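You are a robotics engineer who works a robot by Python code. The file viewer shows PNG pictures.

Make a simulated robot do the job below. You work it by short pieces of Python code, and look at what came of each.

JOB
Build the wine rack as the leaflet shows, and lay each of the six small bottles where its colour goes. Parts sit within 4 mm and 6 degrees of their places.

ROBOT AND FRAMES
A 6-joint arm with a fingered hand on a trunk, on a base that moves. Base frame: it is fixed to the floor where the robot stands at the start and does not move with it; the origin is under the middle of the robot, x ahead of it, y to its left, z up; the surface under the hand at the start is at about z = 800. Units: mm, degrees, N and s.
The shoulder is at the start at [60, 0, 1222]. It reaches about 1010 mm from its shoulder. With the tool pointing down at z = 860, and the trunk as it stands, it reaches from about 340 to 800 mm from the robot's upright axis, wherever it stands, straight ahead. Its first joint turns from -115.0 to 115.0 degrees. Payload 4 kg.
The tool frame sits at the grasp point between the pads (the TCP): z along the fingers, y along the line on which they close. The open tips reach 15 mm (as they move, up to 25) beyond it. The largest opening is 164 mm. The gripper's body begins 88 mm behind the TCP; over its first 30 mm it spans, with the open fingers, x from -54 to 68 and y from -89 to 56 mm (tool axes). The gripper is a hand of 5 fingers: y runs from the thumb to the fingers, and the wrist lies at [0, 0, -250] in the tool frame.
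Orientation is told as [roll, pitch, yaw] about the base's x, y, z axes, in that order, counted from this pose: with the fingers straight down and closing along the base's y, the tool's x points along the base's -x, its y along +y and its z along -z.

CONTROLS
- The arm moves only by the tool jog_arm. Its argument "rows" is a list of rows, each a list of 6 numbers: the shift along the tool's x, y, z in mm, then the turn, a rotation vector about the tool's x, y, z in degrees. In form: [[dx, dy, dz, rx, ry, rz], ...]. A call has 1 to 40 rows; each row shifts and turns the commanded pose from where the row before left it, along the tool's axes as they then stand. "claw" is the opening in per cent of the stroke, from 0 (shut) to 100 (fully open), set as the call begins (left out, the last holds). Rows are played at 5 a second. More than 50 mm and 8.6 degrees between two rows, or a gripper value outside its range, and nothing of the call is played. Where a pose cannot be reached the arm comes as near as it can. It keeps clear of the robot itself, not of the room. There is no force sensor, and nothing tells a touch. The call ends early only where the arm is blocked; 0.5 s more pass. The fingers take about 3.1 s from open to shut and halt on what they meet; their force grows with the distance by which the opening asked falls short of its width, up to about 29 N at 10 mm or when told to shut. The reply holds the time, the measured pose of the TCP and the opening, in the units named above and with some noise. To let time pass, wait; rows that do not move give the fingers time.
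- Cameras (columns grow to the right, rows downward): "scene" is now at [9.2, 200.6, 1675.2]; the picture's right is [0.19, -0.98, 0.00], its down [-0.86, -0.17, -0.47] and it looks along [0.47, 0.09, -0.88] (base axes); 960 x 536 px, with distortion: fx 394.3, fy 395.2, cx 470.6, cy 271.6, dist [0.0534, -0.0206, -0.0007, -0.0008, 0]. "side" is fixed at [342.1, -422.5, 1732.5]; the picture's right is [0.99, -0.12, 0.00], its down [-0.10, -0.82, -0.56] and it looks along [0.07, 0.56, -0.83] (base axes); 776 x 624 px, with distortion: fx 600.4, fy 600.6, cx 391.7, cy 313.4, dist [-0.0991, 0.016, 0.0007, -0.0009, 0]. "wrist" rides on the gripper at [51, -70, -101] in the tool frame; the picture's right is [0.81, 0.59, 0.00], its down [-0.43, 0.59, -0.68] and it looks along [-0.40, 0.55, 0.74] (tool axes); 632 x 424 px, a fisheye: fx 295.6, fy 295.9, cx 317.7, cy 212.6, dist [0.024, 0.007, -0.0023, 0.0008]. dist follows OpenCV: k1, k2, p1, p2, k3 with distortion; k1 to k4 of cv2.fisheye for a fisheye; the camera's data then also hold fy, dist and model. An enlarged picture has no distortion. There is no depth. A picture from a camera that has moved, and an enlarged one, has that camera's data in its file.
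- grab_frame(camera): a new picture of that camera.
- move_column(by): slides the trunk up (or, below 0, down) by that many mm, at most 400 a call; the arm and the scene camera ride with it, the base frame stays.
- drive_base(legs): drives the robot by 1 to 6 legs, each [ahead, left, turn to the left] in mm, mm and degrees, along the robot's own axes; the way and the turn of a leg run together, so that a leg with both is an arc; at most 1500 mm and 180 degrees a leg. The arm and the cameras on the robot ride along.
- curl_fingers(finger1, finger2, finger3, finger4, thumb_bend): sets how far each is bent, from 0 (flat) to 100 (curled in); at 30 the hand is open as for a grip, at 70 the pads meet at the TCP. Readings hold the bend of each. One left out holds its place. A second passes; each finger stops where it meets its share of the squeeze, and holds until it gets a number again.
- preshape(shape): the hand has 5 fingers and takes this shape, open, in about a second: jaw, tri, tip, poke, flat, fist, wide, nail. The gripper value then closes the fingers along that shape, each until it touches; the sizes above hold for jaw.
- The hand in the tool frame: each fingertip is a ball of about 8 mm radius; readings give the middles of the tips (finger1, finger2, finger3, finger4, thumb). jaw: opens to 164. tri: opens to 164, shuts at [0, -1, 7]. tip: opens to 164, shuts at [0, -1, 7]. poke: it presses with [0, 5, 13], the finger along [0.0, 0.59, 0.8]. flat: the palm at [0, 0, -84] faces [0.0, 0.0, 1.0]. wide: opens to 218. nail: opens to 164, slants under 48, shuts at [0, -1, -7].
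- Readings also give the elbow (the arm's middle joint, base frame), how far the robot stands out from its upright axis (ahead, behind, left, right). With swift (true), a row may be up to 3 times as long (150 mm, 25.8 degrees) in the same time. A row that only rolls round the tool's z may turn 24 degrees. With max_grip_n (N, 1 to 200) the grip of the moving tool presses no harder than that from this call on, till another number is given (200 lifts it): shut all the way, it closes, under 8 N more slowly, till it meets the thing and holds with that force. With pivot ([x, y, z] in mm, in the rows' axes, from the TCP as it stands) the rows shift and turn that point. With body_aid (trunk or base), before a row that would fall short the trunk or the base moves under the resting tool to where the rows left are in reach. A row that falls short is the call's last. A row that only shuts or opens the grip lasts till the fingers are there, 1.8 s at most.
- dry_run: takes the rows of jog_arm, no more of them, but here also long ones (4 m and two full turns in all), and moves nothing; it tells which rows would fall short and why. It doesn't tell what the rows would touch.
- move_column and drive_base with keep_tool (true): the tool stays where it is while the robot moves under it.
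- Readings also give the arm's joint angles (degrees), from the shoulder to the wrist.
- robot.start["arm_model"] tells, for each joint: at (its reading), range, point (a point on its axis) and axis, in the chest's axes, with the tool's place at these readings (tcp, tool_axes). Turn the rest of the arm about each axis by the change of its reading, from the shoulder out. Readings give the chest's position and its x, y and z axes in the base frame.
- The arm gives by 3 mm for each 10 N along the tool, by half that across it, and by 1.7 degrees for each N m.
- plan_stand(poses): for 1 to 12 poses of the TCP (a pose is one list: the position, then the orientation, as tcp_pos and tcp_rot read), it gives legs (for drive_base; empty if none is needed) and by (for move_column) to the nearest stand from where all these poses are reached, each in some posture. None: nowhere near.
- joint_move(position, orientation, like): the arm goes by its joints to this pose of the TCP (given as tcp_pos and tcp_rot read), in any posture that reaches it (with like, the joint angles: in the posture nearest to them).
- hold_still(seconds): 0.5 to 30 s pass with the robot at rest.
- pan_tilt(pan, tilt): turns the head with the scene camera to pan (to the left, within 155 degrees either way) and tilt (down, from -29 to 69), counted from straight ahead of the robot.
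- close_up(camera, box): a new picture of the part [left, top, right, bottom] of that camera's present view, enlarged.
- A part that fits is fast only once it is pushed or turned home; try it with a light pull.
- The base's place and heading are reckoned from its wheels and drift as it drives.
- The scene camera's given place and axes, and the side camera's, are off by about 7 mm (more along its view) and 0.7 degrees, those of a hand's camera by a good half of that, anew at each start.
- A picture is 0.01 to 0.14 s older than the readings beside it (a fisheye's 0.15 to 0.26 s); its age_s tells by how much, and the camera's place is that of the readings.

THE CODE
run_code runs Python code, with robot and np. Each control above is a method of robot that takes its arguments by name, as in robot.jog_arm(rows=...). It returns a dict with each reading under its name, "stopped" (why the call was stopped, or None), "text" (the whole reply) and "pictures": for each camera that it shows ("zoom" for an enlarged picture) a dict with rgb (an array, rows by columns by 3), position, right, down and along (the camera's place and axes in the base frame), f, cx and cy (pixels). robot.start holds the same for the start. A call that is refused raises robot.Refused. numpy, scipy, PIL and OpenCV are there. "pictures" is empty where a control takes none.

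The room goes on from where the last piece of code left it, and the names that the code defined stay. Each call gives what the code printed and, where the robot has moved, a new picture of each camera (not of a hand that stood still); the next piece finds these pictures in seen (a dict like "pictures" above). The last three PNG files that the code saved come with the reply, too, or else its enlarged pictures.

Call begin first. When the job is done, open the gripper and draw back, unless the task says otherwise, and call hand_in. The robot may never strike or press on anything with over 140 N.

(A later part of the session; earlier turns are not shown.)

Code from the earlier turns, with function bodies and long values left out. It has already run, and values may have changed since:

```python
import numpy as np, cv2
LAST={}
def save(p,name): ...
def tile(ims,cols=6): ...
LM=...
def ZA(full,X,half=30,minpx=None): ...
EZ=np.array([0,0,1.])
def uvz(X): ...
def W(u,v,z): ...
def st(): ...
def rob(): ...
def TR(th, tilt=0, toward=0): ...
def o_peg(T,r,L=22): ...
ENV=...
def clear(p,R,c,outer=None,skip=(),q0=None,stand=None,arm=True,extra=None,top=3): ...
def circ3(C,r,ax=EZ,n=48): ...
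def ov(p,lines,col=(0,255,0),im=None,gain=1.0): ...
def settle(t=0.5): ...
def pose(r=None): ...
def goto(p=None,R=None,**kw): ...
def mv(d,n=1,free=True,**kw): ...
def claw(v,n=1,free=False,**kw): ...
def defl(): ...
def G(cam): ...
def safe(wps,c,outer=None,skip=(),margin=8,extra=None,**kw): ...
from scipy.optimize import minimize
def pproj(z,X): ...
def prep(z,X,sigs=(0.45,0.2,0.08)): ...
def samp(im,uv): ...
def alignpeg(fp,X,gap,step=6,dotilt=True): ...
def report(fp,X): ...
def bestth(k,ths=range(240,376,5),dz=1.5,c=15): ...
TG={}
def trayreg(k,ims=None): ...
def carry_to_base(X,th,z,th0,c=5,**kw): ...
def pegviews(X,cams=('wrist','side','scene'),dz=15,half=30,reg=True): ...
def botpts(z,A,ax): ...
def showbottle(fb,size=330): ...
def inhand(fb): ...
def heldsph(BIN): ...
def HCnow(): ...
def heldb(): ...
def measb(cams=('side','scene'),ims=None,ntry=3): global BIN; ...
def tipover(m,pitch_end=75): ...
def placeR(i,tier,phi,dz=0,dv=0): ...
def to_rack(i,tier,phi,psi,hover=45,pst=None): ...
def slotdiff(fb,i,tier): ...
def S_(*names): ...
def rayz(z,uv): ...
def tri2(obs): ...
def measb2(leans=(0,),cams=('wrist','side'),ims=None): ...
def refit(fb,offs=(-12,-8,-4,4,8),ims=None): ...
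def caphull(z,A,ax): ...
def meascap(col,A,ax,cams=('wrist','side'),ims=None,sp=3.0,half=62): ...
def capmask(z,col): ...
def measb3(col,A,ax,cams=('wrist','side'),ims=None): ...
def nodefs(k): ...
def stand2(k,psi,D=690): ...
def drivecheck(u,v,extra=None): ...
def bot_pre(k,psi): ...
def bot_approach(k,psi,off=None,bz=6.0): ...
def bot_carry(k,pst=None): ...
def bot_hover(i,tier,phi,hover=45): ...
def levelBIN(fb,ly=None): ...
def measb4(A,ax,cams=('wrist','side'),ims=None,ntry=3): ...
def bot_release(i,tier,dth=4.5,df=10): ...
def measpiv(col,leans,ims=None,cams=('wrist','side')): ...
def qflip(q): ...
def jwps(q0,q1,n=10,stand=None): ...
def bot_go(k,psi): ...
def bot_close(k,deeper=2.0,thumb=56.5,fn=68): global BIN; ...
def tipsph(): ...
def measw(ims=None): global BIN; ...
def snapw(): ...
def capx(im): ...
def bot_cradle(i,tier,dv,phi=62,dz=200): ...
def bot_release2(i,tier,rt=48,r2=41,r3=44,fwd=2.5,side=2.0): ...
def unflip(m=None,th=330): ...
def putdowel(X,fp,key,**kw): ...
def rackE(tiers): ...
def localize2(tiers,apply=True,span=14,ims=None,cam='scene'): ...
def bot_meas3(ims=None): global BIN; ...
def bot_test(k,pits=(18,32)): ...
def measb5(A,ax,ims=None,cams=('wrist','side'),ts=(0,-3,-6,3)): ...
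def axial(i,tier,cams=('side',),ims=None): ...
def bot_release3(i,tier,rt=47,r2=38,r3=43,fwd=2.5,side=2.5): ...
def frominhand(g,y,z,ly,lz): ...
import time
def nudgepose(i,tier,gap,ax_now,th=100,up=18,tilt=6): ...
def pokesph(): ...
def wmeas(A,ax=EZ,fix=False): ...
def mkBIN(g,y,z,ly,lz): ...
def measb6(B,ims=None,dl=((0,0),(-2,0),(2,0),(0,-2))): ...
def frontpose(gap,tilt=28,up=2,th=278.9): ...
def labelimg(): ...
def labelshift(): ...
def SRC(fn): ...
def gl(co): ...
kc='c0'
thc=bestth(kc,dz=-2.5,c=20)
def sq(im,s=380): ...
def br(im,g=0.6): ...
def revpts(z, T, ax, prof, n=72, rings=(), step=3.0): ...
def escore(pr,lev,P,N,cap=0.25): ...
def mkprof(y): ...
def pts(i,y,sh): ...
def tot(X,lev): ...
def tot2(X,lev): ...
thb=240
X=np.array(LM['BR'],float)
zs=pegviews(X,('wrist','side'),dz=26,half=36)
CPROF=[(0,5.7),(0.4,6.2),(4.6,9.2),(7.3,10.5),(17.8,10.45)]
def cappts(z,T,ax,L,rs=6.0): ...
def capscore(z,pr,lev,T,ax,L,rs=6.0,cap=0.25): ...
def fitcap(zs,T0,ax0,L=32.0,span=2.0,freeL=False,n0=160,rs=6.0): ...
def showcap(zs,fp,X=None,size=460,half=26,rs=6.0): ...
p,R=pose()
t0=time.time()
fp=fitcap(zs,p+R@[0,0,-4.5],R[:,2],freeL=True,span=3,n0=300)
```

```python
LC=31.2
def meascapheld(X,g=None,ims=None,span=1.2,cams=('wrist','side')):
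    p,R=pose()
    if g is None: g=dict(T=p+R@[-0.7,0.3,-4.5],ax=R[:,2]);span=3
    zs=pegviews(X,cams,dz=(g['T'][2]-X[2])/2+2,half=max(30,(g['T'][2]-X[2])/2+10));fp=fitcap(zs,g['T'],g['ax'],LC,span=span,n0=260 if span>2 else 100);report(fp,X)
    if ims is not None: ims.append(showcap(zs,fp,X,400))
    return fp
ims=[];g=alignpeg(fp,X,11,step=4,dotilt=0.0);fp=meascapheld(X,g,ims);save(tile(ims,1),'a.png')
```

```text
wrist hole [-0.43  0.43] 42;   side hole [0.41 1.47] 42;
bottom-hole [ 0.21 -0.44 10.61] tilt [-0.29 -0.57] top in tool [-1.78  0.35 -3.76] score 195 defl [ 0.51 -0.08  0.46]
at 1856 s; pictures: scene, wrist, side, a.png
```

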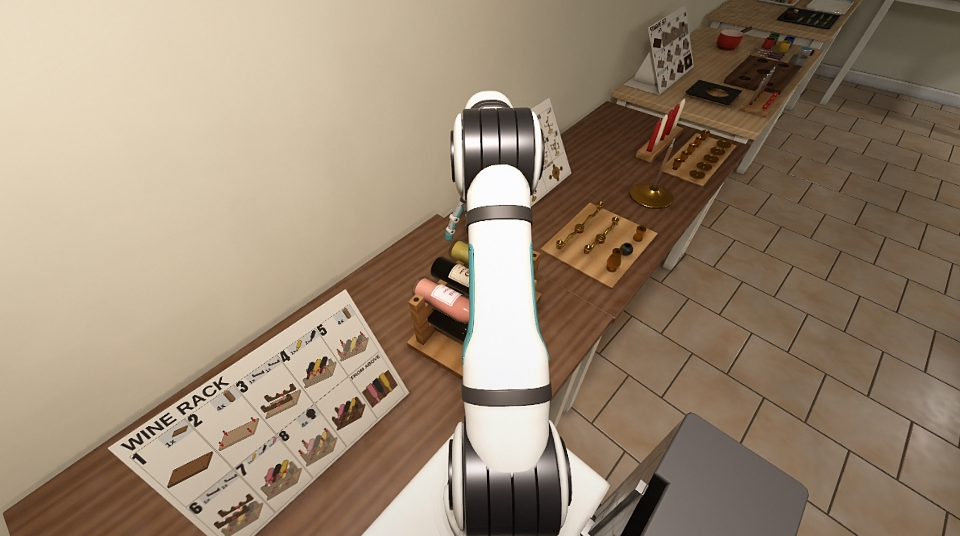

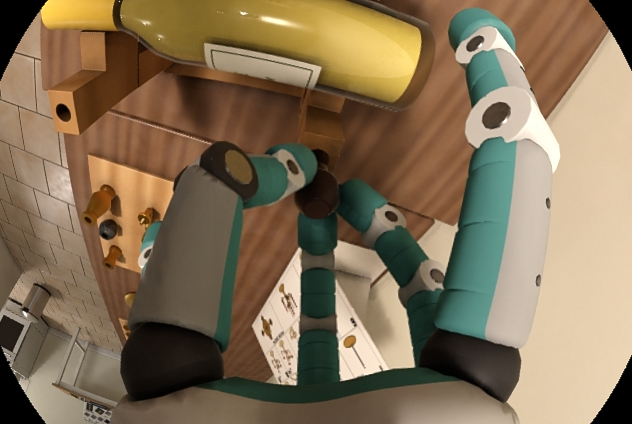

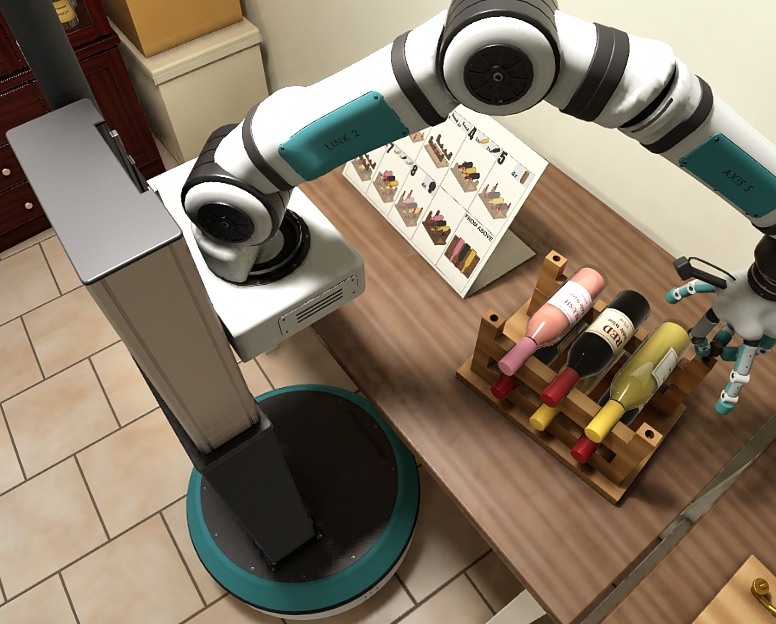

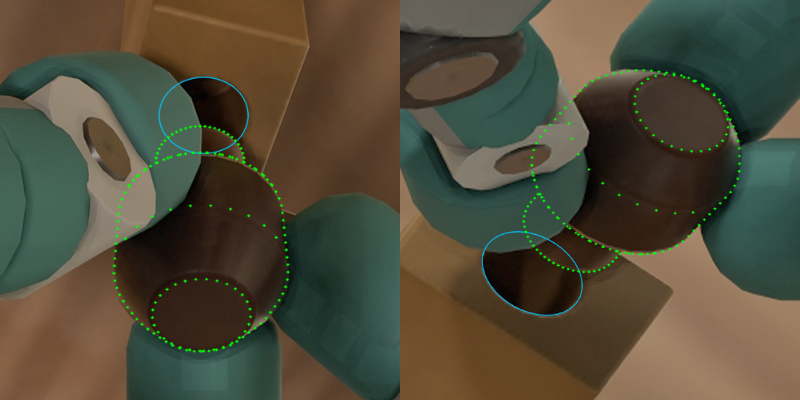

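```python
def capinhand(ims=None):
    p,R=pose();z=ZA(G('wrist'),p+R@[0,0,8],30)
    if ims is not None: ims.append(sq(br(z['rgb'],0.7),400))
    return z
ims=[];capinhand(ims)
d=X-fp['B'];mv([d[0]*0.7,d[1]*0.7,d[2]+1.5],3,free=False);mv([0,0,-5.5],4,free=False);settle();e=defl();print(e,LAST['grip_width']);capinhand(ims)
if e[2]<1.8:
    mv([0,0,-5.5],4,free=False);settle();print(defl(),LAST['grip_width']);capinhand(ims)
z=ZA(G('side'),X+[0,0,10],30,minpx=8);ims.append(sq(br(z['rgb'],0.7),400))
save(tile(ims,4),'a.png')
```

```text
[-0.39  0.9   0.77] 16.0
[ 0.86  0.74 -0.53] 17.2
at 1861 s; pictures: scene, wrist, side, a.png
```

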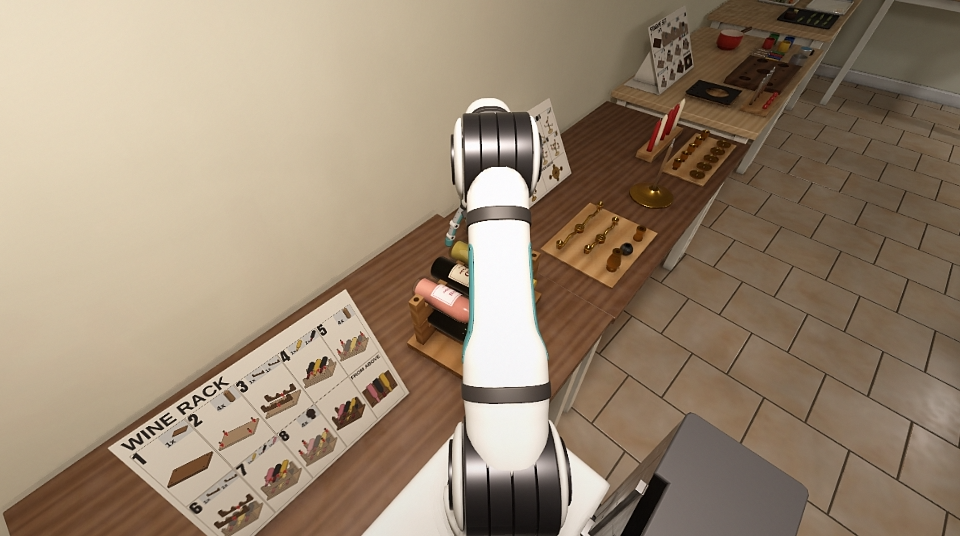

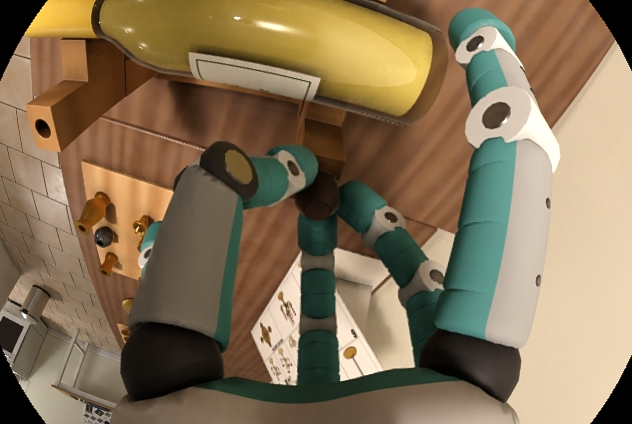

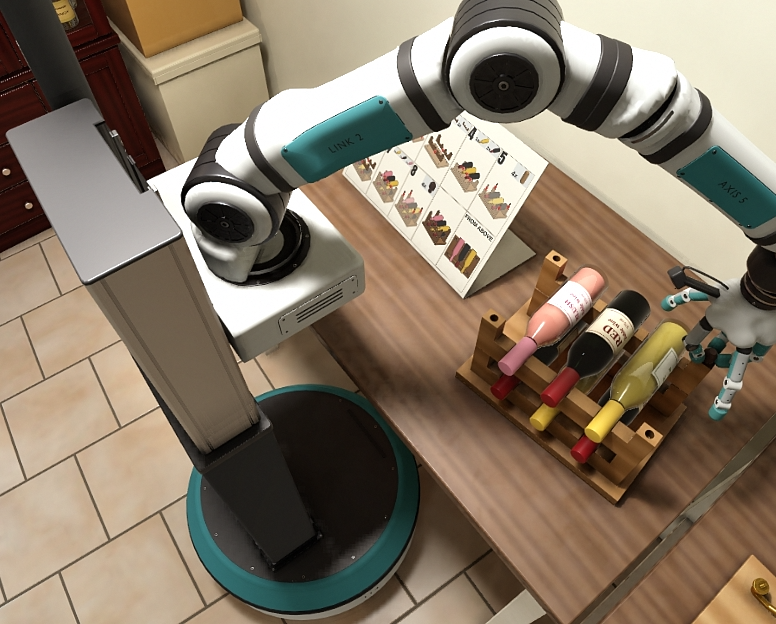

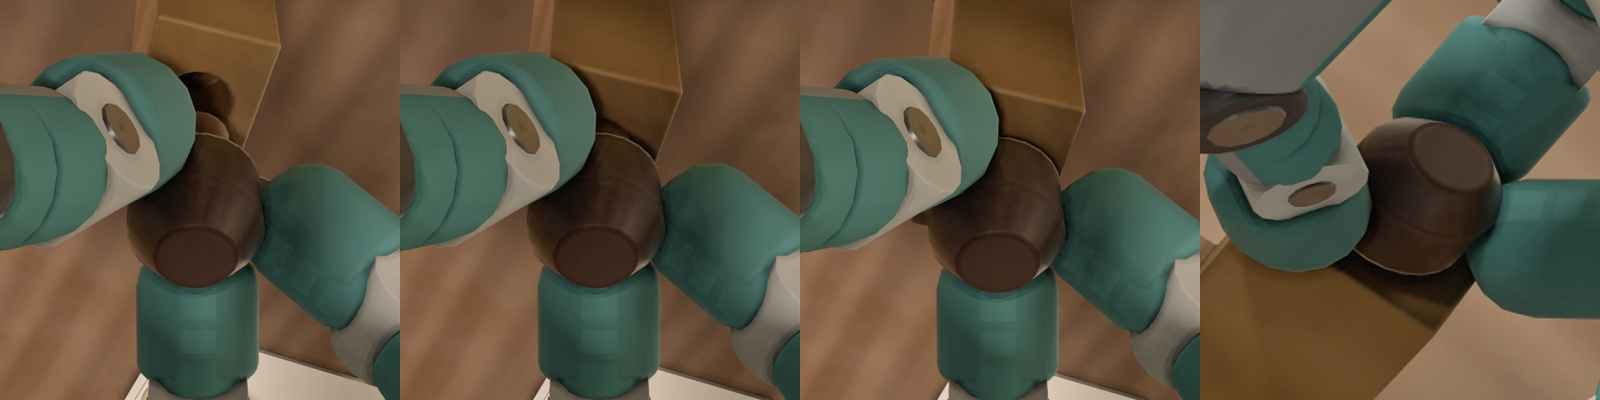

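```python
claw(21,2,max_grip_n=200);settle();mv([0,0,30],5);settle()
def capseat(X,ims=None,cams=('side','wrist')):
    # head only; axis vertical through the hole: fit height and small lateral shift per camera
    out=[]
    for c in cams:
        z=ZA(G(c),X+[0,0,9],30,minpx=8)
        if z is None: continue
        out.append(z)
    T0=X+[0,0,18.5];prs=[prep(z,T0) for z in out]
    def f(x,lev):
        s=0
        for z,pr in zip(out,prs):
            P,N=revpts(z,T0+x,-EZ,CPROF,n=48,rings=[(0,5.7,3.1,30),(7.3,10.5,1.0,10),(17.8,10.45,1.0,14)]);s+=escore(pr,lev,P,N)
        return -s
    rng=np.random.default_rng(0);C=sorted((f(x,0),tuple(x)) for x in rng.uniform(-1,1,(200,3))*[2.5,2.5,4]);B=[]
    for _,x in C[:4]:
        x=np.array(x)
        for lev in(0,1,2): x=minimize(f,x,args=(lev,),method='Nelder-Mead',options=dict(initial_simplex=np.vstack([x,x+np.eye(3)*0.3]),xatol=0.03,fatol=0.05)).x
        B.append((f(x,2),tuple(x)))
    s,x=min(B);T=T0+np.array(x);print('cap top - hole',uvz(T-X),'score',round(-s))
    if ims is not None:
        for z in out: ims.append(sq(br(z['rgb'],0.7),600))
    return T
ims=[];capseat(X,ims);ENV['kBR']=o_peg(X+18*EZ,10.5,18);save(tile(ims,2),'a.png')
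```

```text
cap top - hole [-0.08  0.61 18.21] score 139
at 1865 s; pictures: scene, wrist, side, a.png
```

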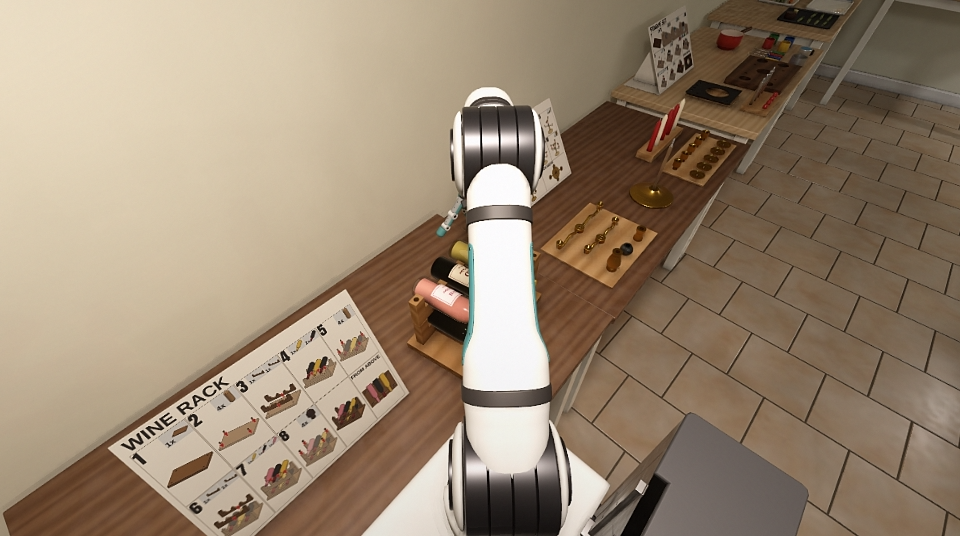

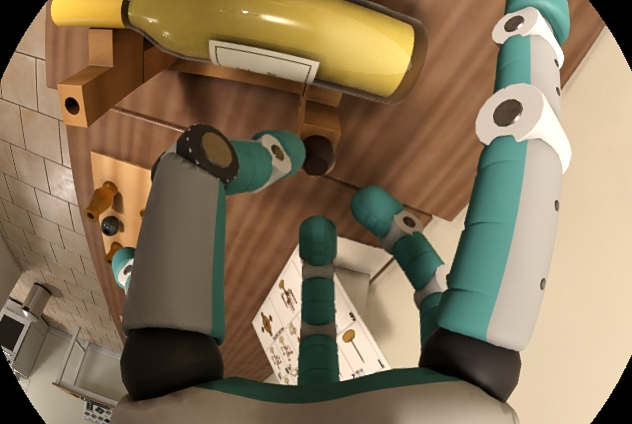

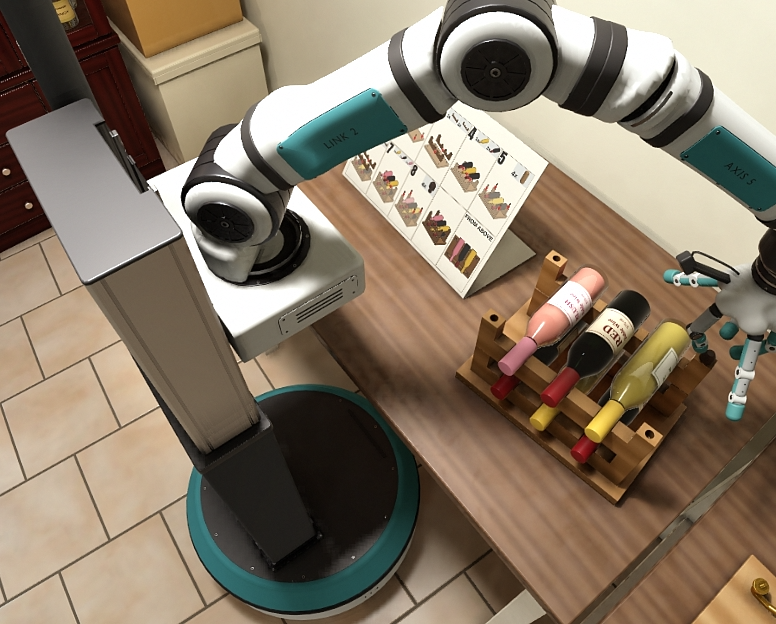

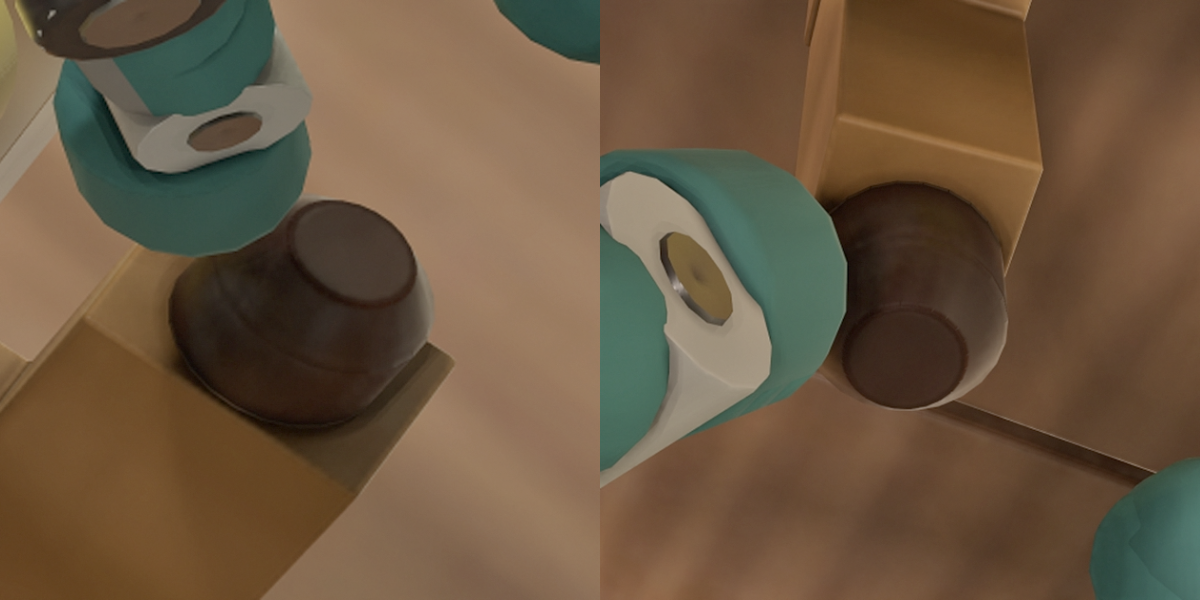

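```python
XT=W(-1.7,1.3,0.5)
def fetchcap(kc,thb):
    th=bestth(kc,ths=range(330,376,5),dz=-4,c=20)
    p,R=pose();u0,v0,_=uvz(p);u,v,_=uvz(TG[kc]+XT);f=lambda t:TR(thb+(th-thb)*t)
    safe([(W(u0,v0,1100),f(0)),(W(u0-20,max(v0,560),1135),f(0.1)),(W(0,590,1135),f(0.5)),(W(-300,540,1135),f(0.8)),(W(u,v,1130),f(1)),(W(u,v,900),f(1))],20,135,claw=20)
    for zz in(885,876,868): goto(W(u,v,zz),TR(th),step=10)
    settle();x=trayreg(kc)
    if np.linalg.norm(x-XT)>3: raise RuntimeError('tray fit odd')
    T=TG[kc]+x;R=TR(th)
    goto(T+[0,0,8],R,step=6);goto(T+[0,0,-4],R,step=3);settle()
    claw(0,6,max_grip_n=7);settle();print('grip',LAST['grip_width'],[LAST['fingertips'][i] for i in(1,2,4)],defl())
    if not 13<LAST['grip_width']<20: raise RuntimeError('grip odd')
    mv([0,0,16],4,free=False);mv([0,0,48],6);del ENV[kc];settle();print(LAST['grip_width']);return th
thc=fetchcap('c1',240)
X=np.array(LM['FR'],float);thb=240
carry_to_base(X,thb,X[2]+48,thc,c=10);settle();st()
ims=[];fp=meascapheld(X,None,ims);save(tile(ims,1),'a.png')
```

```text
c1 (14.5, 355, (14.5, 'c2', 'f3tip'), (14.5, 'c2', 'f3tip'))
path [(38.4, 'kBR', 'f3tip'), (48.3, 'c1', 'thtip'), (51.3, 'c2', 'f3tip'), (55.0, 'B2', 'f3tip')] ikerr 0.0 qmin [-66. -12.  71.  -0.  42. -34.] qmax [ 46.  48. 135.  -0.  71. -15.]
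tray offset [-1.4   1.87  0.86] score 314 [('c1', 65), ('c0', 58), ('c2', 59), ('d5', 59), ('d4', 60), ('d6', 14)]
grip 16.6 [[9.5, 13.8, 6.9], [-8.8, 12.8, 6.2], [-0.3, -16.6, 5.7]] [ 0.33 -0.43 -0.55]
16.6
path [(14.0, 'N2', 'held'), (58.6, 'c2', 'held'), (60.7, 's12', 'held'), (62.3, 's02', 'f1tip')] ikerr 0.0 qmin [-66. -11.  87.   0.  43. -43.] qmax [ 60.  46. 135.   0.  65. -15.]
t 1893.5 tcp [ 722.63 -159.42 1031.94] uvz [ 499.38  546.1  1031.94] rpy [ -0.01   0.01 -89.98] w 16.4 J [59.6, 33.7, 0.0, 93.0, 0.1, 53.4, -30.4]
   wrist hole [-0.27  0.71] 69;   side hole [0.58 1.6 ] 52;
bottom-hole [ 1.36 -0.93 21.61] tilt [0.59 1.87] top in tool [-1.32 -1.4  -5.23] score 171 defl [ 0.6  -0.08 -0.34]
at 1894 s; pictures: scene, wrist, side, a.png
```

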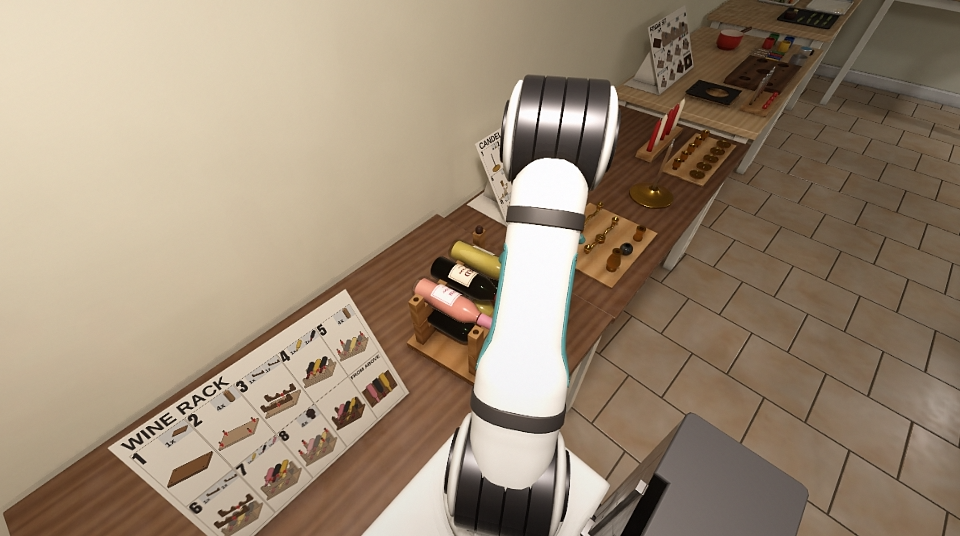

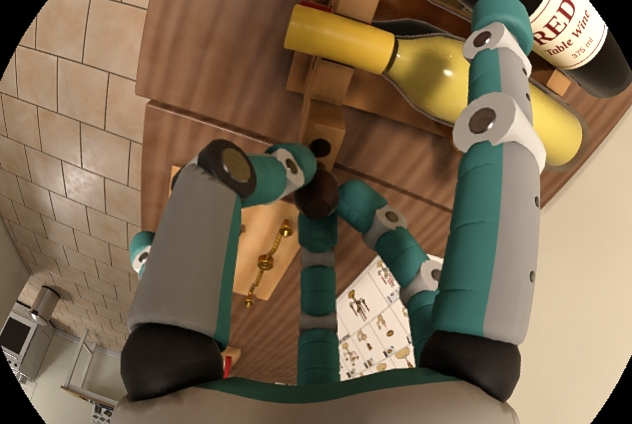

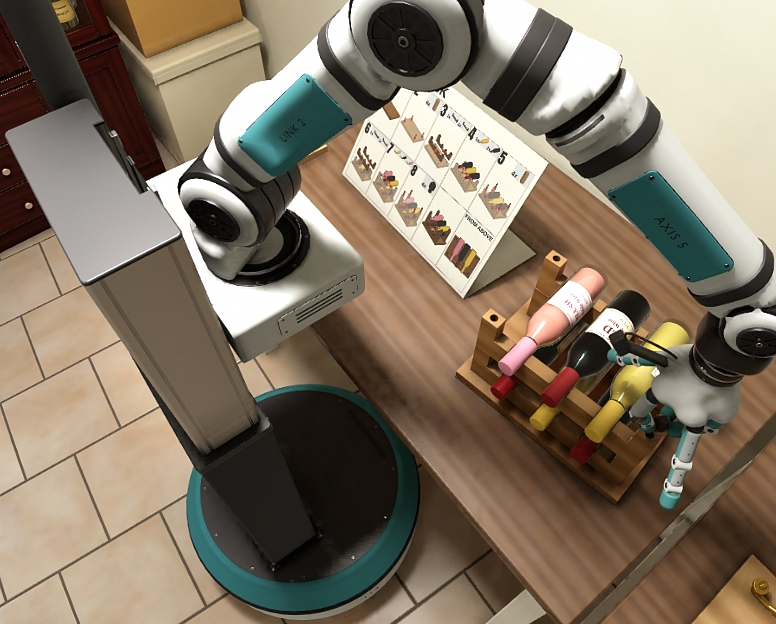

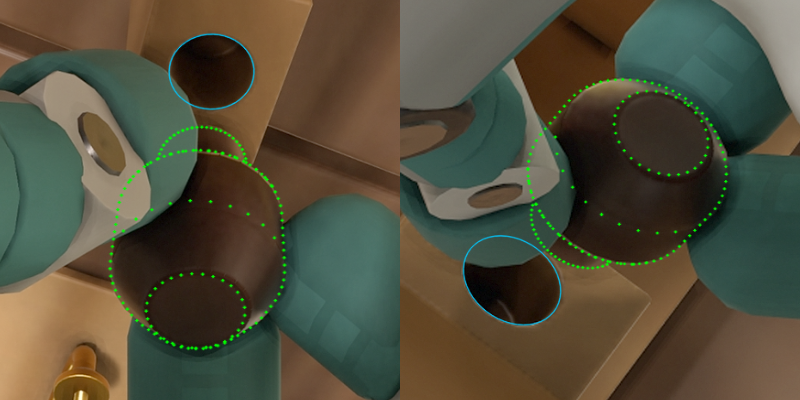

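```python
ims=[];g=alignpeg(fp,X,12,step=4,dotilt=0.5);fp=meascapheld(X,g,ims);print(fp['alts']);save(tile(ims,1),'a.png')
```

```text
wrist hole [-0.19  0.59] 40;   side hole [0.51 1.48] 32;
bottom-hole [-0.54 -0.21 11.92] tilt [-0.74 -0.39] top in tool [-1.22 -0.9  -5.01] score 183 defl [-0.15  0.11  0.42]
[(np.float64(183.1), array([ 0.  ,  0.01, -0.  ,  0.01, -0.  ])), (np.float64(183.0), array([-0.01,  0.01,  0.01, -0.  , -0.01]))]
at 1896 s; pictures: scene, wrist, side, a.png
```

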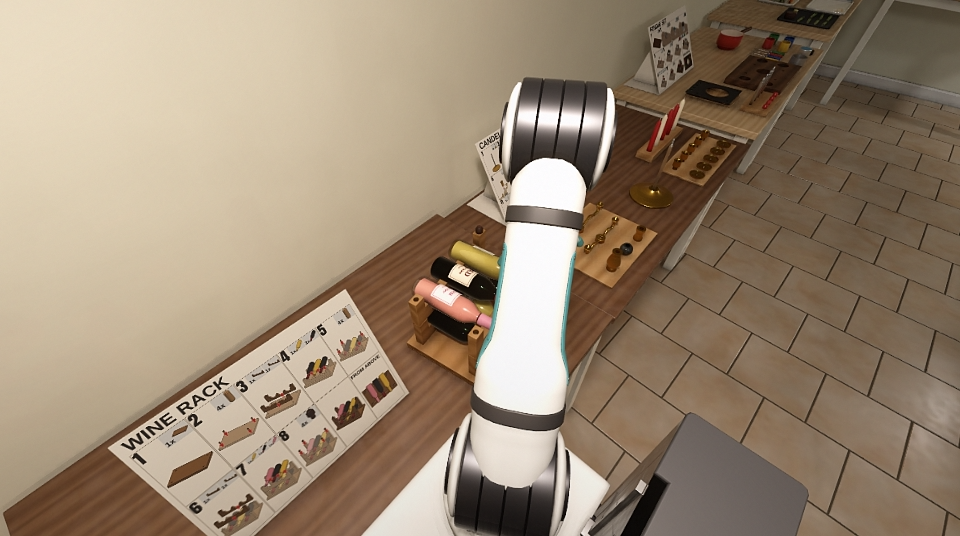

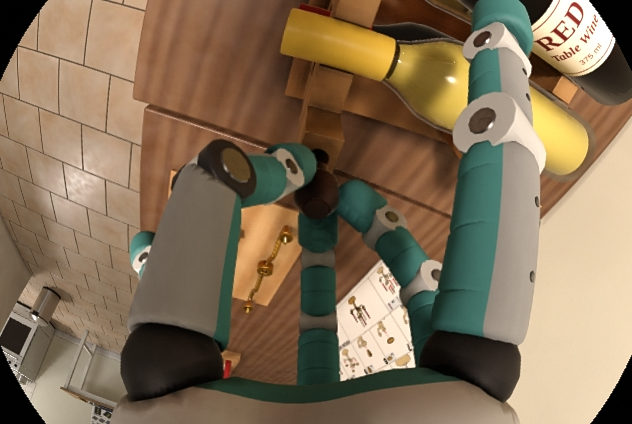

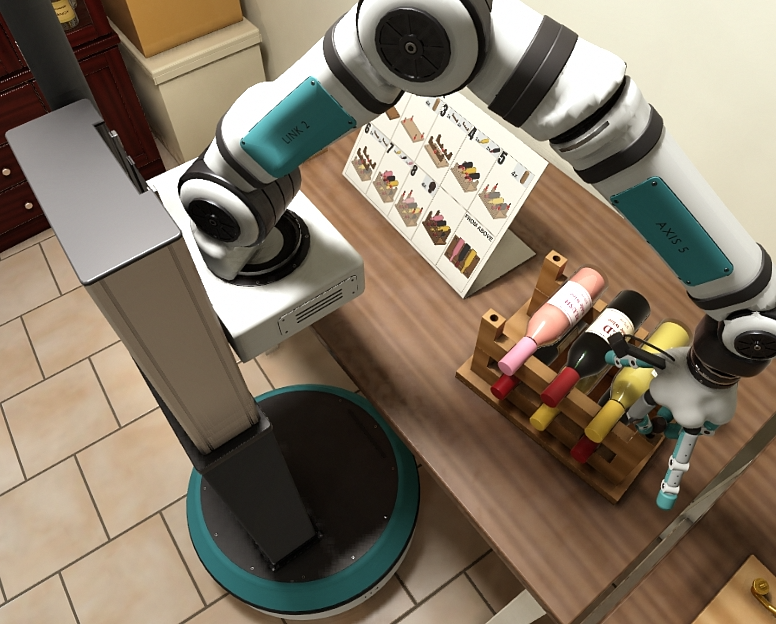

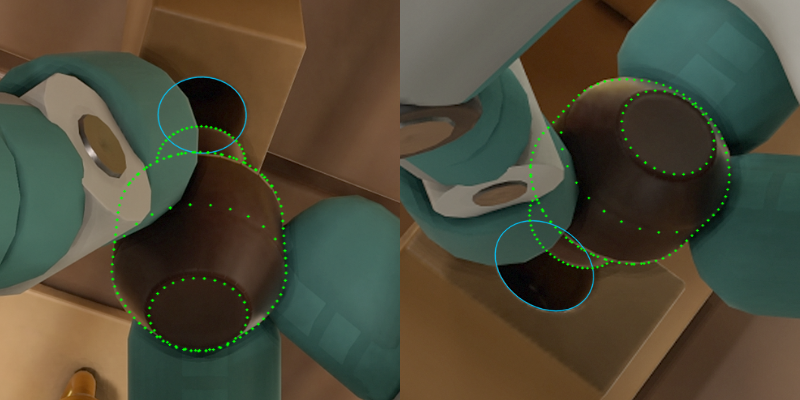

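```python
def headpatch():
    p,R=pose();C=p+R@[0,0,-3];z=ZA(G('wrist'),C,30);g=np.log(cv2.cvtColor(z['rgb'],cv2.COLOR_RGB2GRAY).astype(np.float32)+10);c=pproj(z,C[None])[0].astype(int);s=z['f']/((C-z['position'])@z['along'])
    return z,cv2.GaussianBlur(g,(0,0),1.5)-cv2.GaussianBlur(g,(0,0),9),c,s
def capinsert(X,fp,key,depth=9.0):
    ims=[];z,ga,c,s=headpatch();h=int(8.5*s);tm=ga[c[1]-h:c[1]+h,c[0]-h:c[0]+h];ims.append(sq(br(z['rgb'],0.7),400))
    def shift():
        z,gb,c2,_=headpatch();m=int(6*s);r=cv2.matchTemplate(gb[c2[1]-h-m:c2[1]+h+m,c2[0]-h-m:c2[0]+h+m],tm,cv2.TM_CCOEFF_NORMED);_,mx,_,loc=cv2.minMaxLoc(r);ims.append(sq(br(z['rgb'],0.7),400));return (np.array(loc)-m)/s,mx
    d=X-fp['B'];mv([d[0]*0.7,d[1]*0.7,d[2]+1.5],3,free=False);ok=True
    for dz in(5.5,depth-4):
        mv([0,0,-dz],4,free=False);settle();e=defl();sh,mx=shift();print('defl',e,'width',LAST['grip_width'],'shift',sh,round(mx,2))
        if e[2]>2.0 or np.linalg.norm(sh)>1.6: ok=False;break
    if ok:
        claw(21,2,max_grip_n=200);settle();mv([0,0,30],5);settle();i2=[];capseat(X,i2);ims+=[cv2.resize(i,(400,400)) for i in i2];ENV['k'+key]=o_peg(X+18*EZ,10.5,18)
    save(tile(ims,3),'a.png');print('ok',ok)
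capinsert(X,fp,'FR')
```

```text
defl [-0.57 -0.35 -0.56] width 16.4 shift [0.29 0.29] 0.96
defl [-0.96 -1.16 -0.16] width 16.6 shift [0.29 0.29] 0.96
cap top - hole [-0.16  2.22 16.36] score 142
ok True
at 1904 s; pictures: scene, wrist, side, a.png
```

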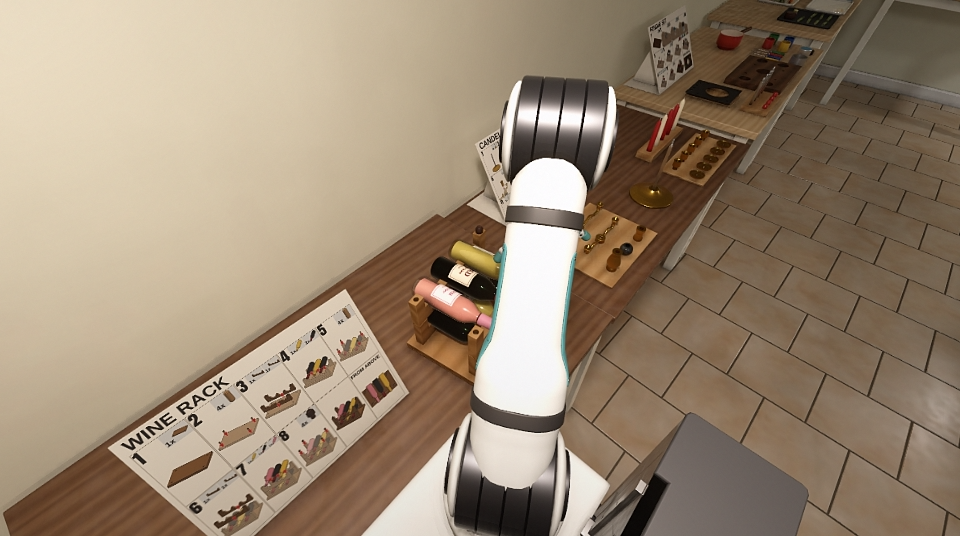

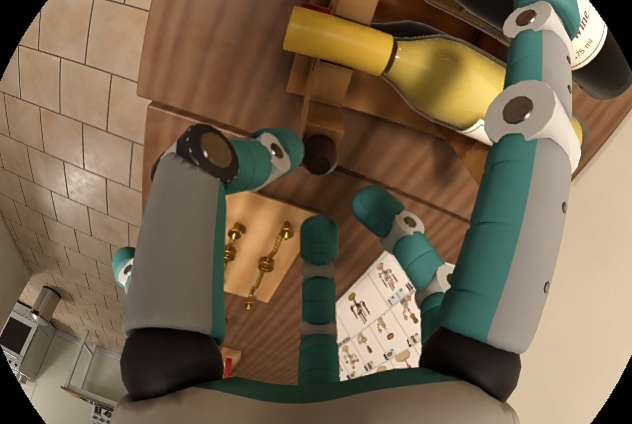

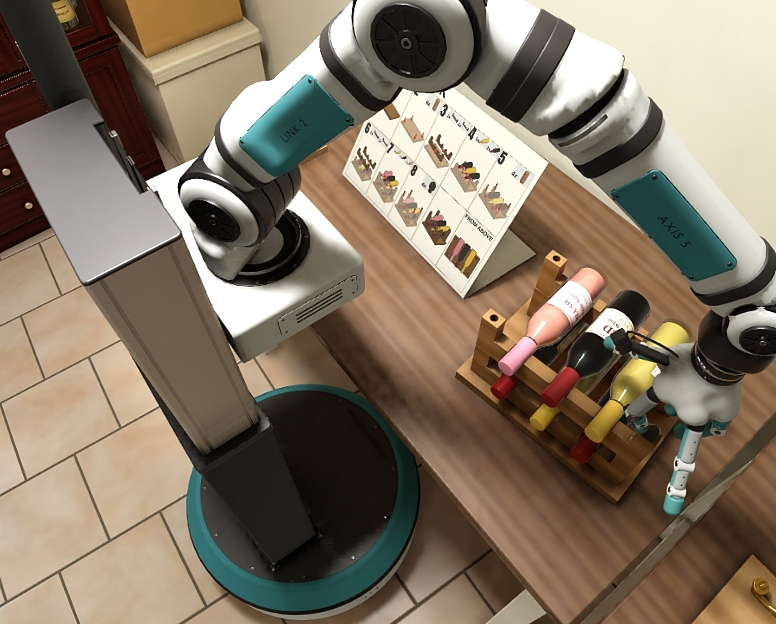

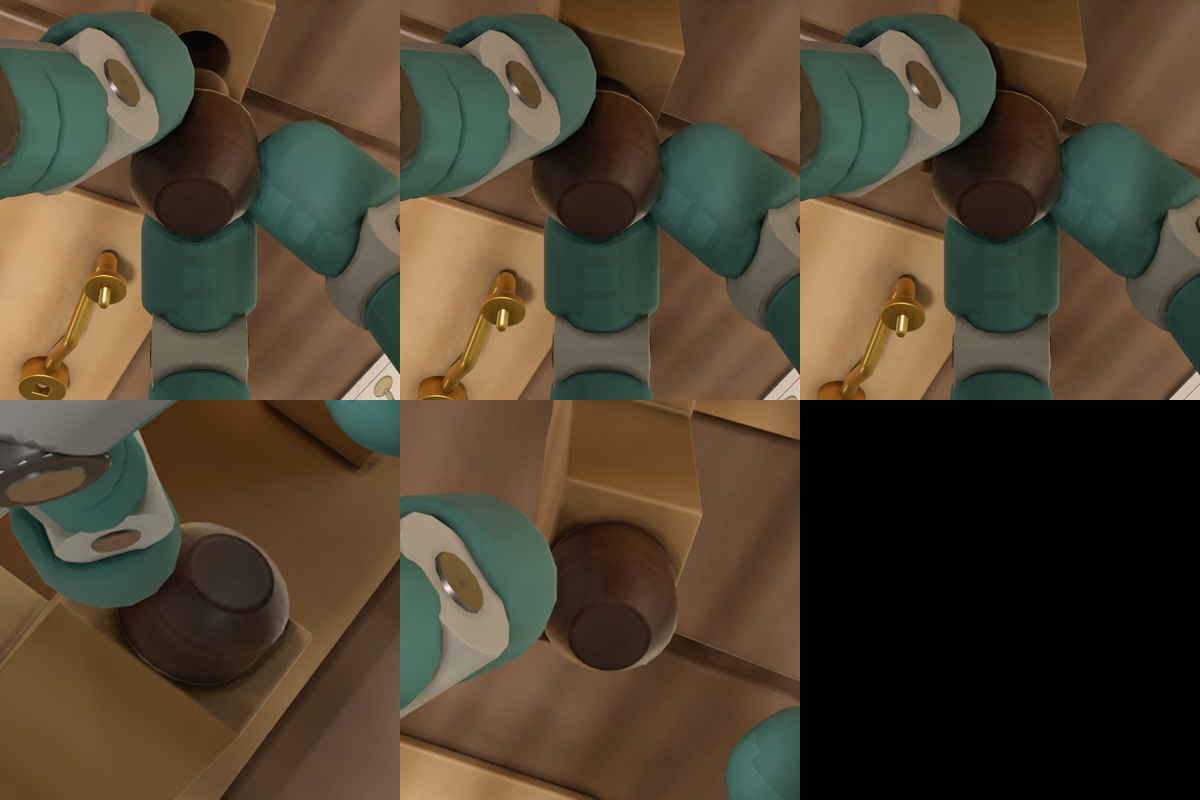

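```python
thc=fetchcap('c2',240)
X=np.array(LM['BL'],float);thb=345
print(clear(X+[0,0,18],TR(thb),21,135,top=3)[0])
carry_to_base(X,thb,X[2]+48,thc,c=10);settle();st()
ims=[];fp=meascapheld(X,None,ims);print(fp['alts'])
if fp['ncam']==2 and fp['score']>140:
    tl=np.degrees(np.linalg.norm(fp['ax'][:2]));g=alignpeg(fp,X,12,step=4,dotilt=0.5*(tl>1.5));fp=meascapheld(X,g,ims)
save(tile(ims,1),'a.png')
```

```text
c2 (23.1, 375, (23.1, 'c3', 'f3tip'), (23.1, 'c3', 'f3tip'))
path [(38.0, 'kFR', 'f3tip'), (47.6, 'c2', 'thtip'), (54.2, 'N2', 'f3tip'), (55.2, 'c3', 'f3tip')] ikerr 0.0 qmin [-62. -11.  80.  -1.  44. -47.] qmax [ 59.  51. 135.  -0.  68. -29.]
tray offset [-0.75  0.78  0.36] score 355 [('c2', 62), ('c1', 59), ('d6', 58), ('d7', 57), ('d5', 59), ('c0', 59)]
grip 16.6 [[8.4, 11.5, 6.4], [-10.1, 12.6, 6.3], [-0.1, -16.5, 6.4]] [ 0.69  0.97 -0.47]
16.6
[(4.4, 'B2', 'thtip'), (20.6, 's-12', 'thtip'), (34.0, 'N2', 'f1tip')]
path [(14.0, 'B2', 'held'), (44.7, 's-12', 'held'), (47.6, 'leaflet', 'f4tip'), (57.5, 'N2', 'f1tip')] ikerr 0.0 qmin [ -62.  -11.   82.    0.   44. -103.] qmax [ 27.  48. 135.   0.  67. -44.]
t 1930.6 tcp [ 679.96  153.24 1033.14] uvz [ 207.27  665.48 1033.14] rpy [-0.03 -0.01 15.  ] w 16.3 J [26.6, 17.8, 0.0, 117.7, -0.3, 44.3, -102.0]
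   wrist hole [-1.74  0.31] 60;   side hole [0.11 0.94] 83;
bottom-hole [ 1.34  2.14 21.57] tilt [-0.15 -0.24] top in tool [-2.24 -1.28 -4.01] score 194 defl [-0.5   0.93  0.66]
[(np.float64(190.3), array([ 0.32,  0.52, -0.6 ,  0.02,  0.59])), (np.float64(179.8), array([ 0.71,  1.43, -1.71,  0.82,  1.39]))]
   wrist hole [-1.41  0.47] 28;   side hole [0.21 0.85] 58;
bottom-hole [-0.06 -0.62 12.23] tilt [ 0.3  -0.26] top in tool [-2.   -0.98 -4.1 ] score 183 defl [ 0.1  -0.91  0.39]
at 1932 s; pictures: scene, wrist, side, a.png
```

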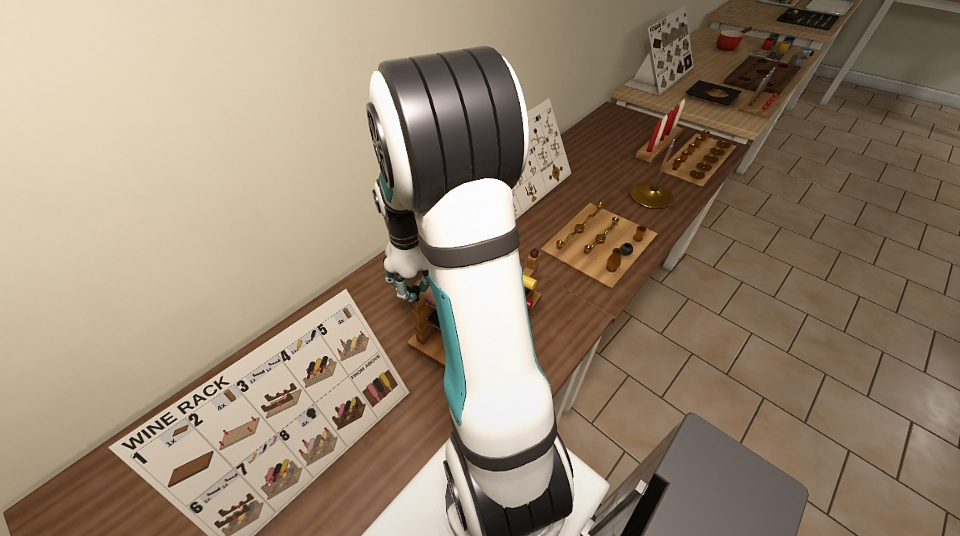

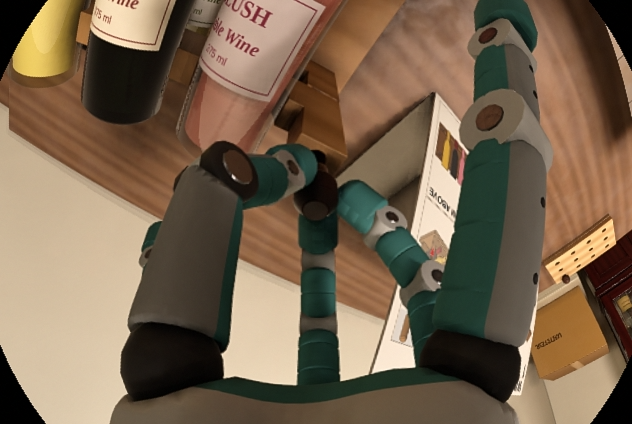

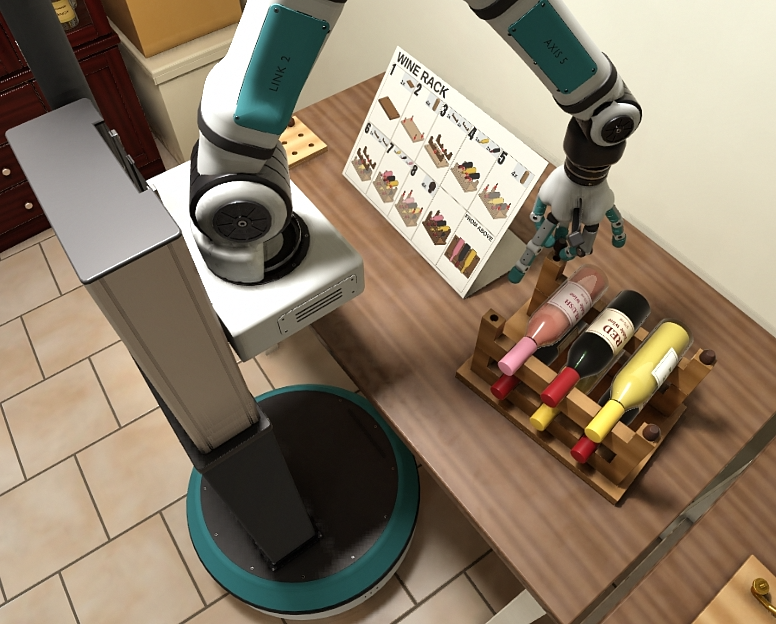

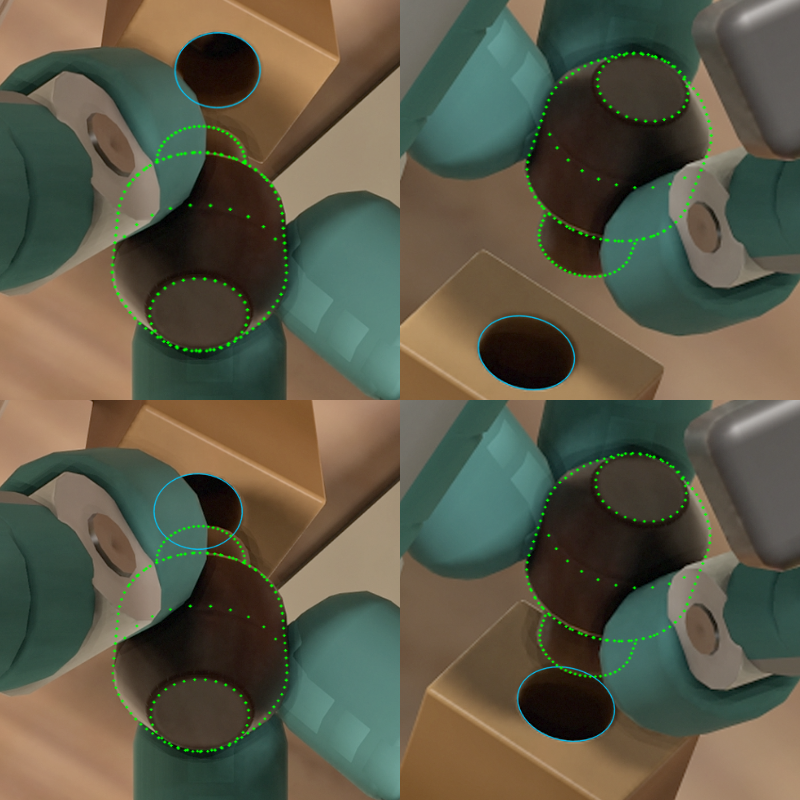

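```python
capinsert(X,fp,'BL')
```

```text
defl [0.57 0.19 0.91] width 16.5 shift [ 0.29 -0.1 ] 0.91
defl [ 0.04 -0.23 -0.59] width 16.5 shift [ 0.2 -0.1] 0.89
cap top - hole [-1.44  2.09 15.39] score 140
ok True
at 1941 s; pictures: scene, wrist, side, a.png
```

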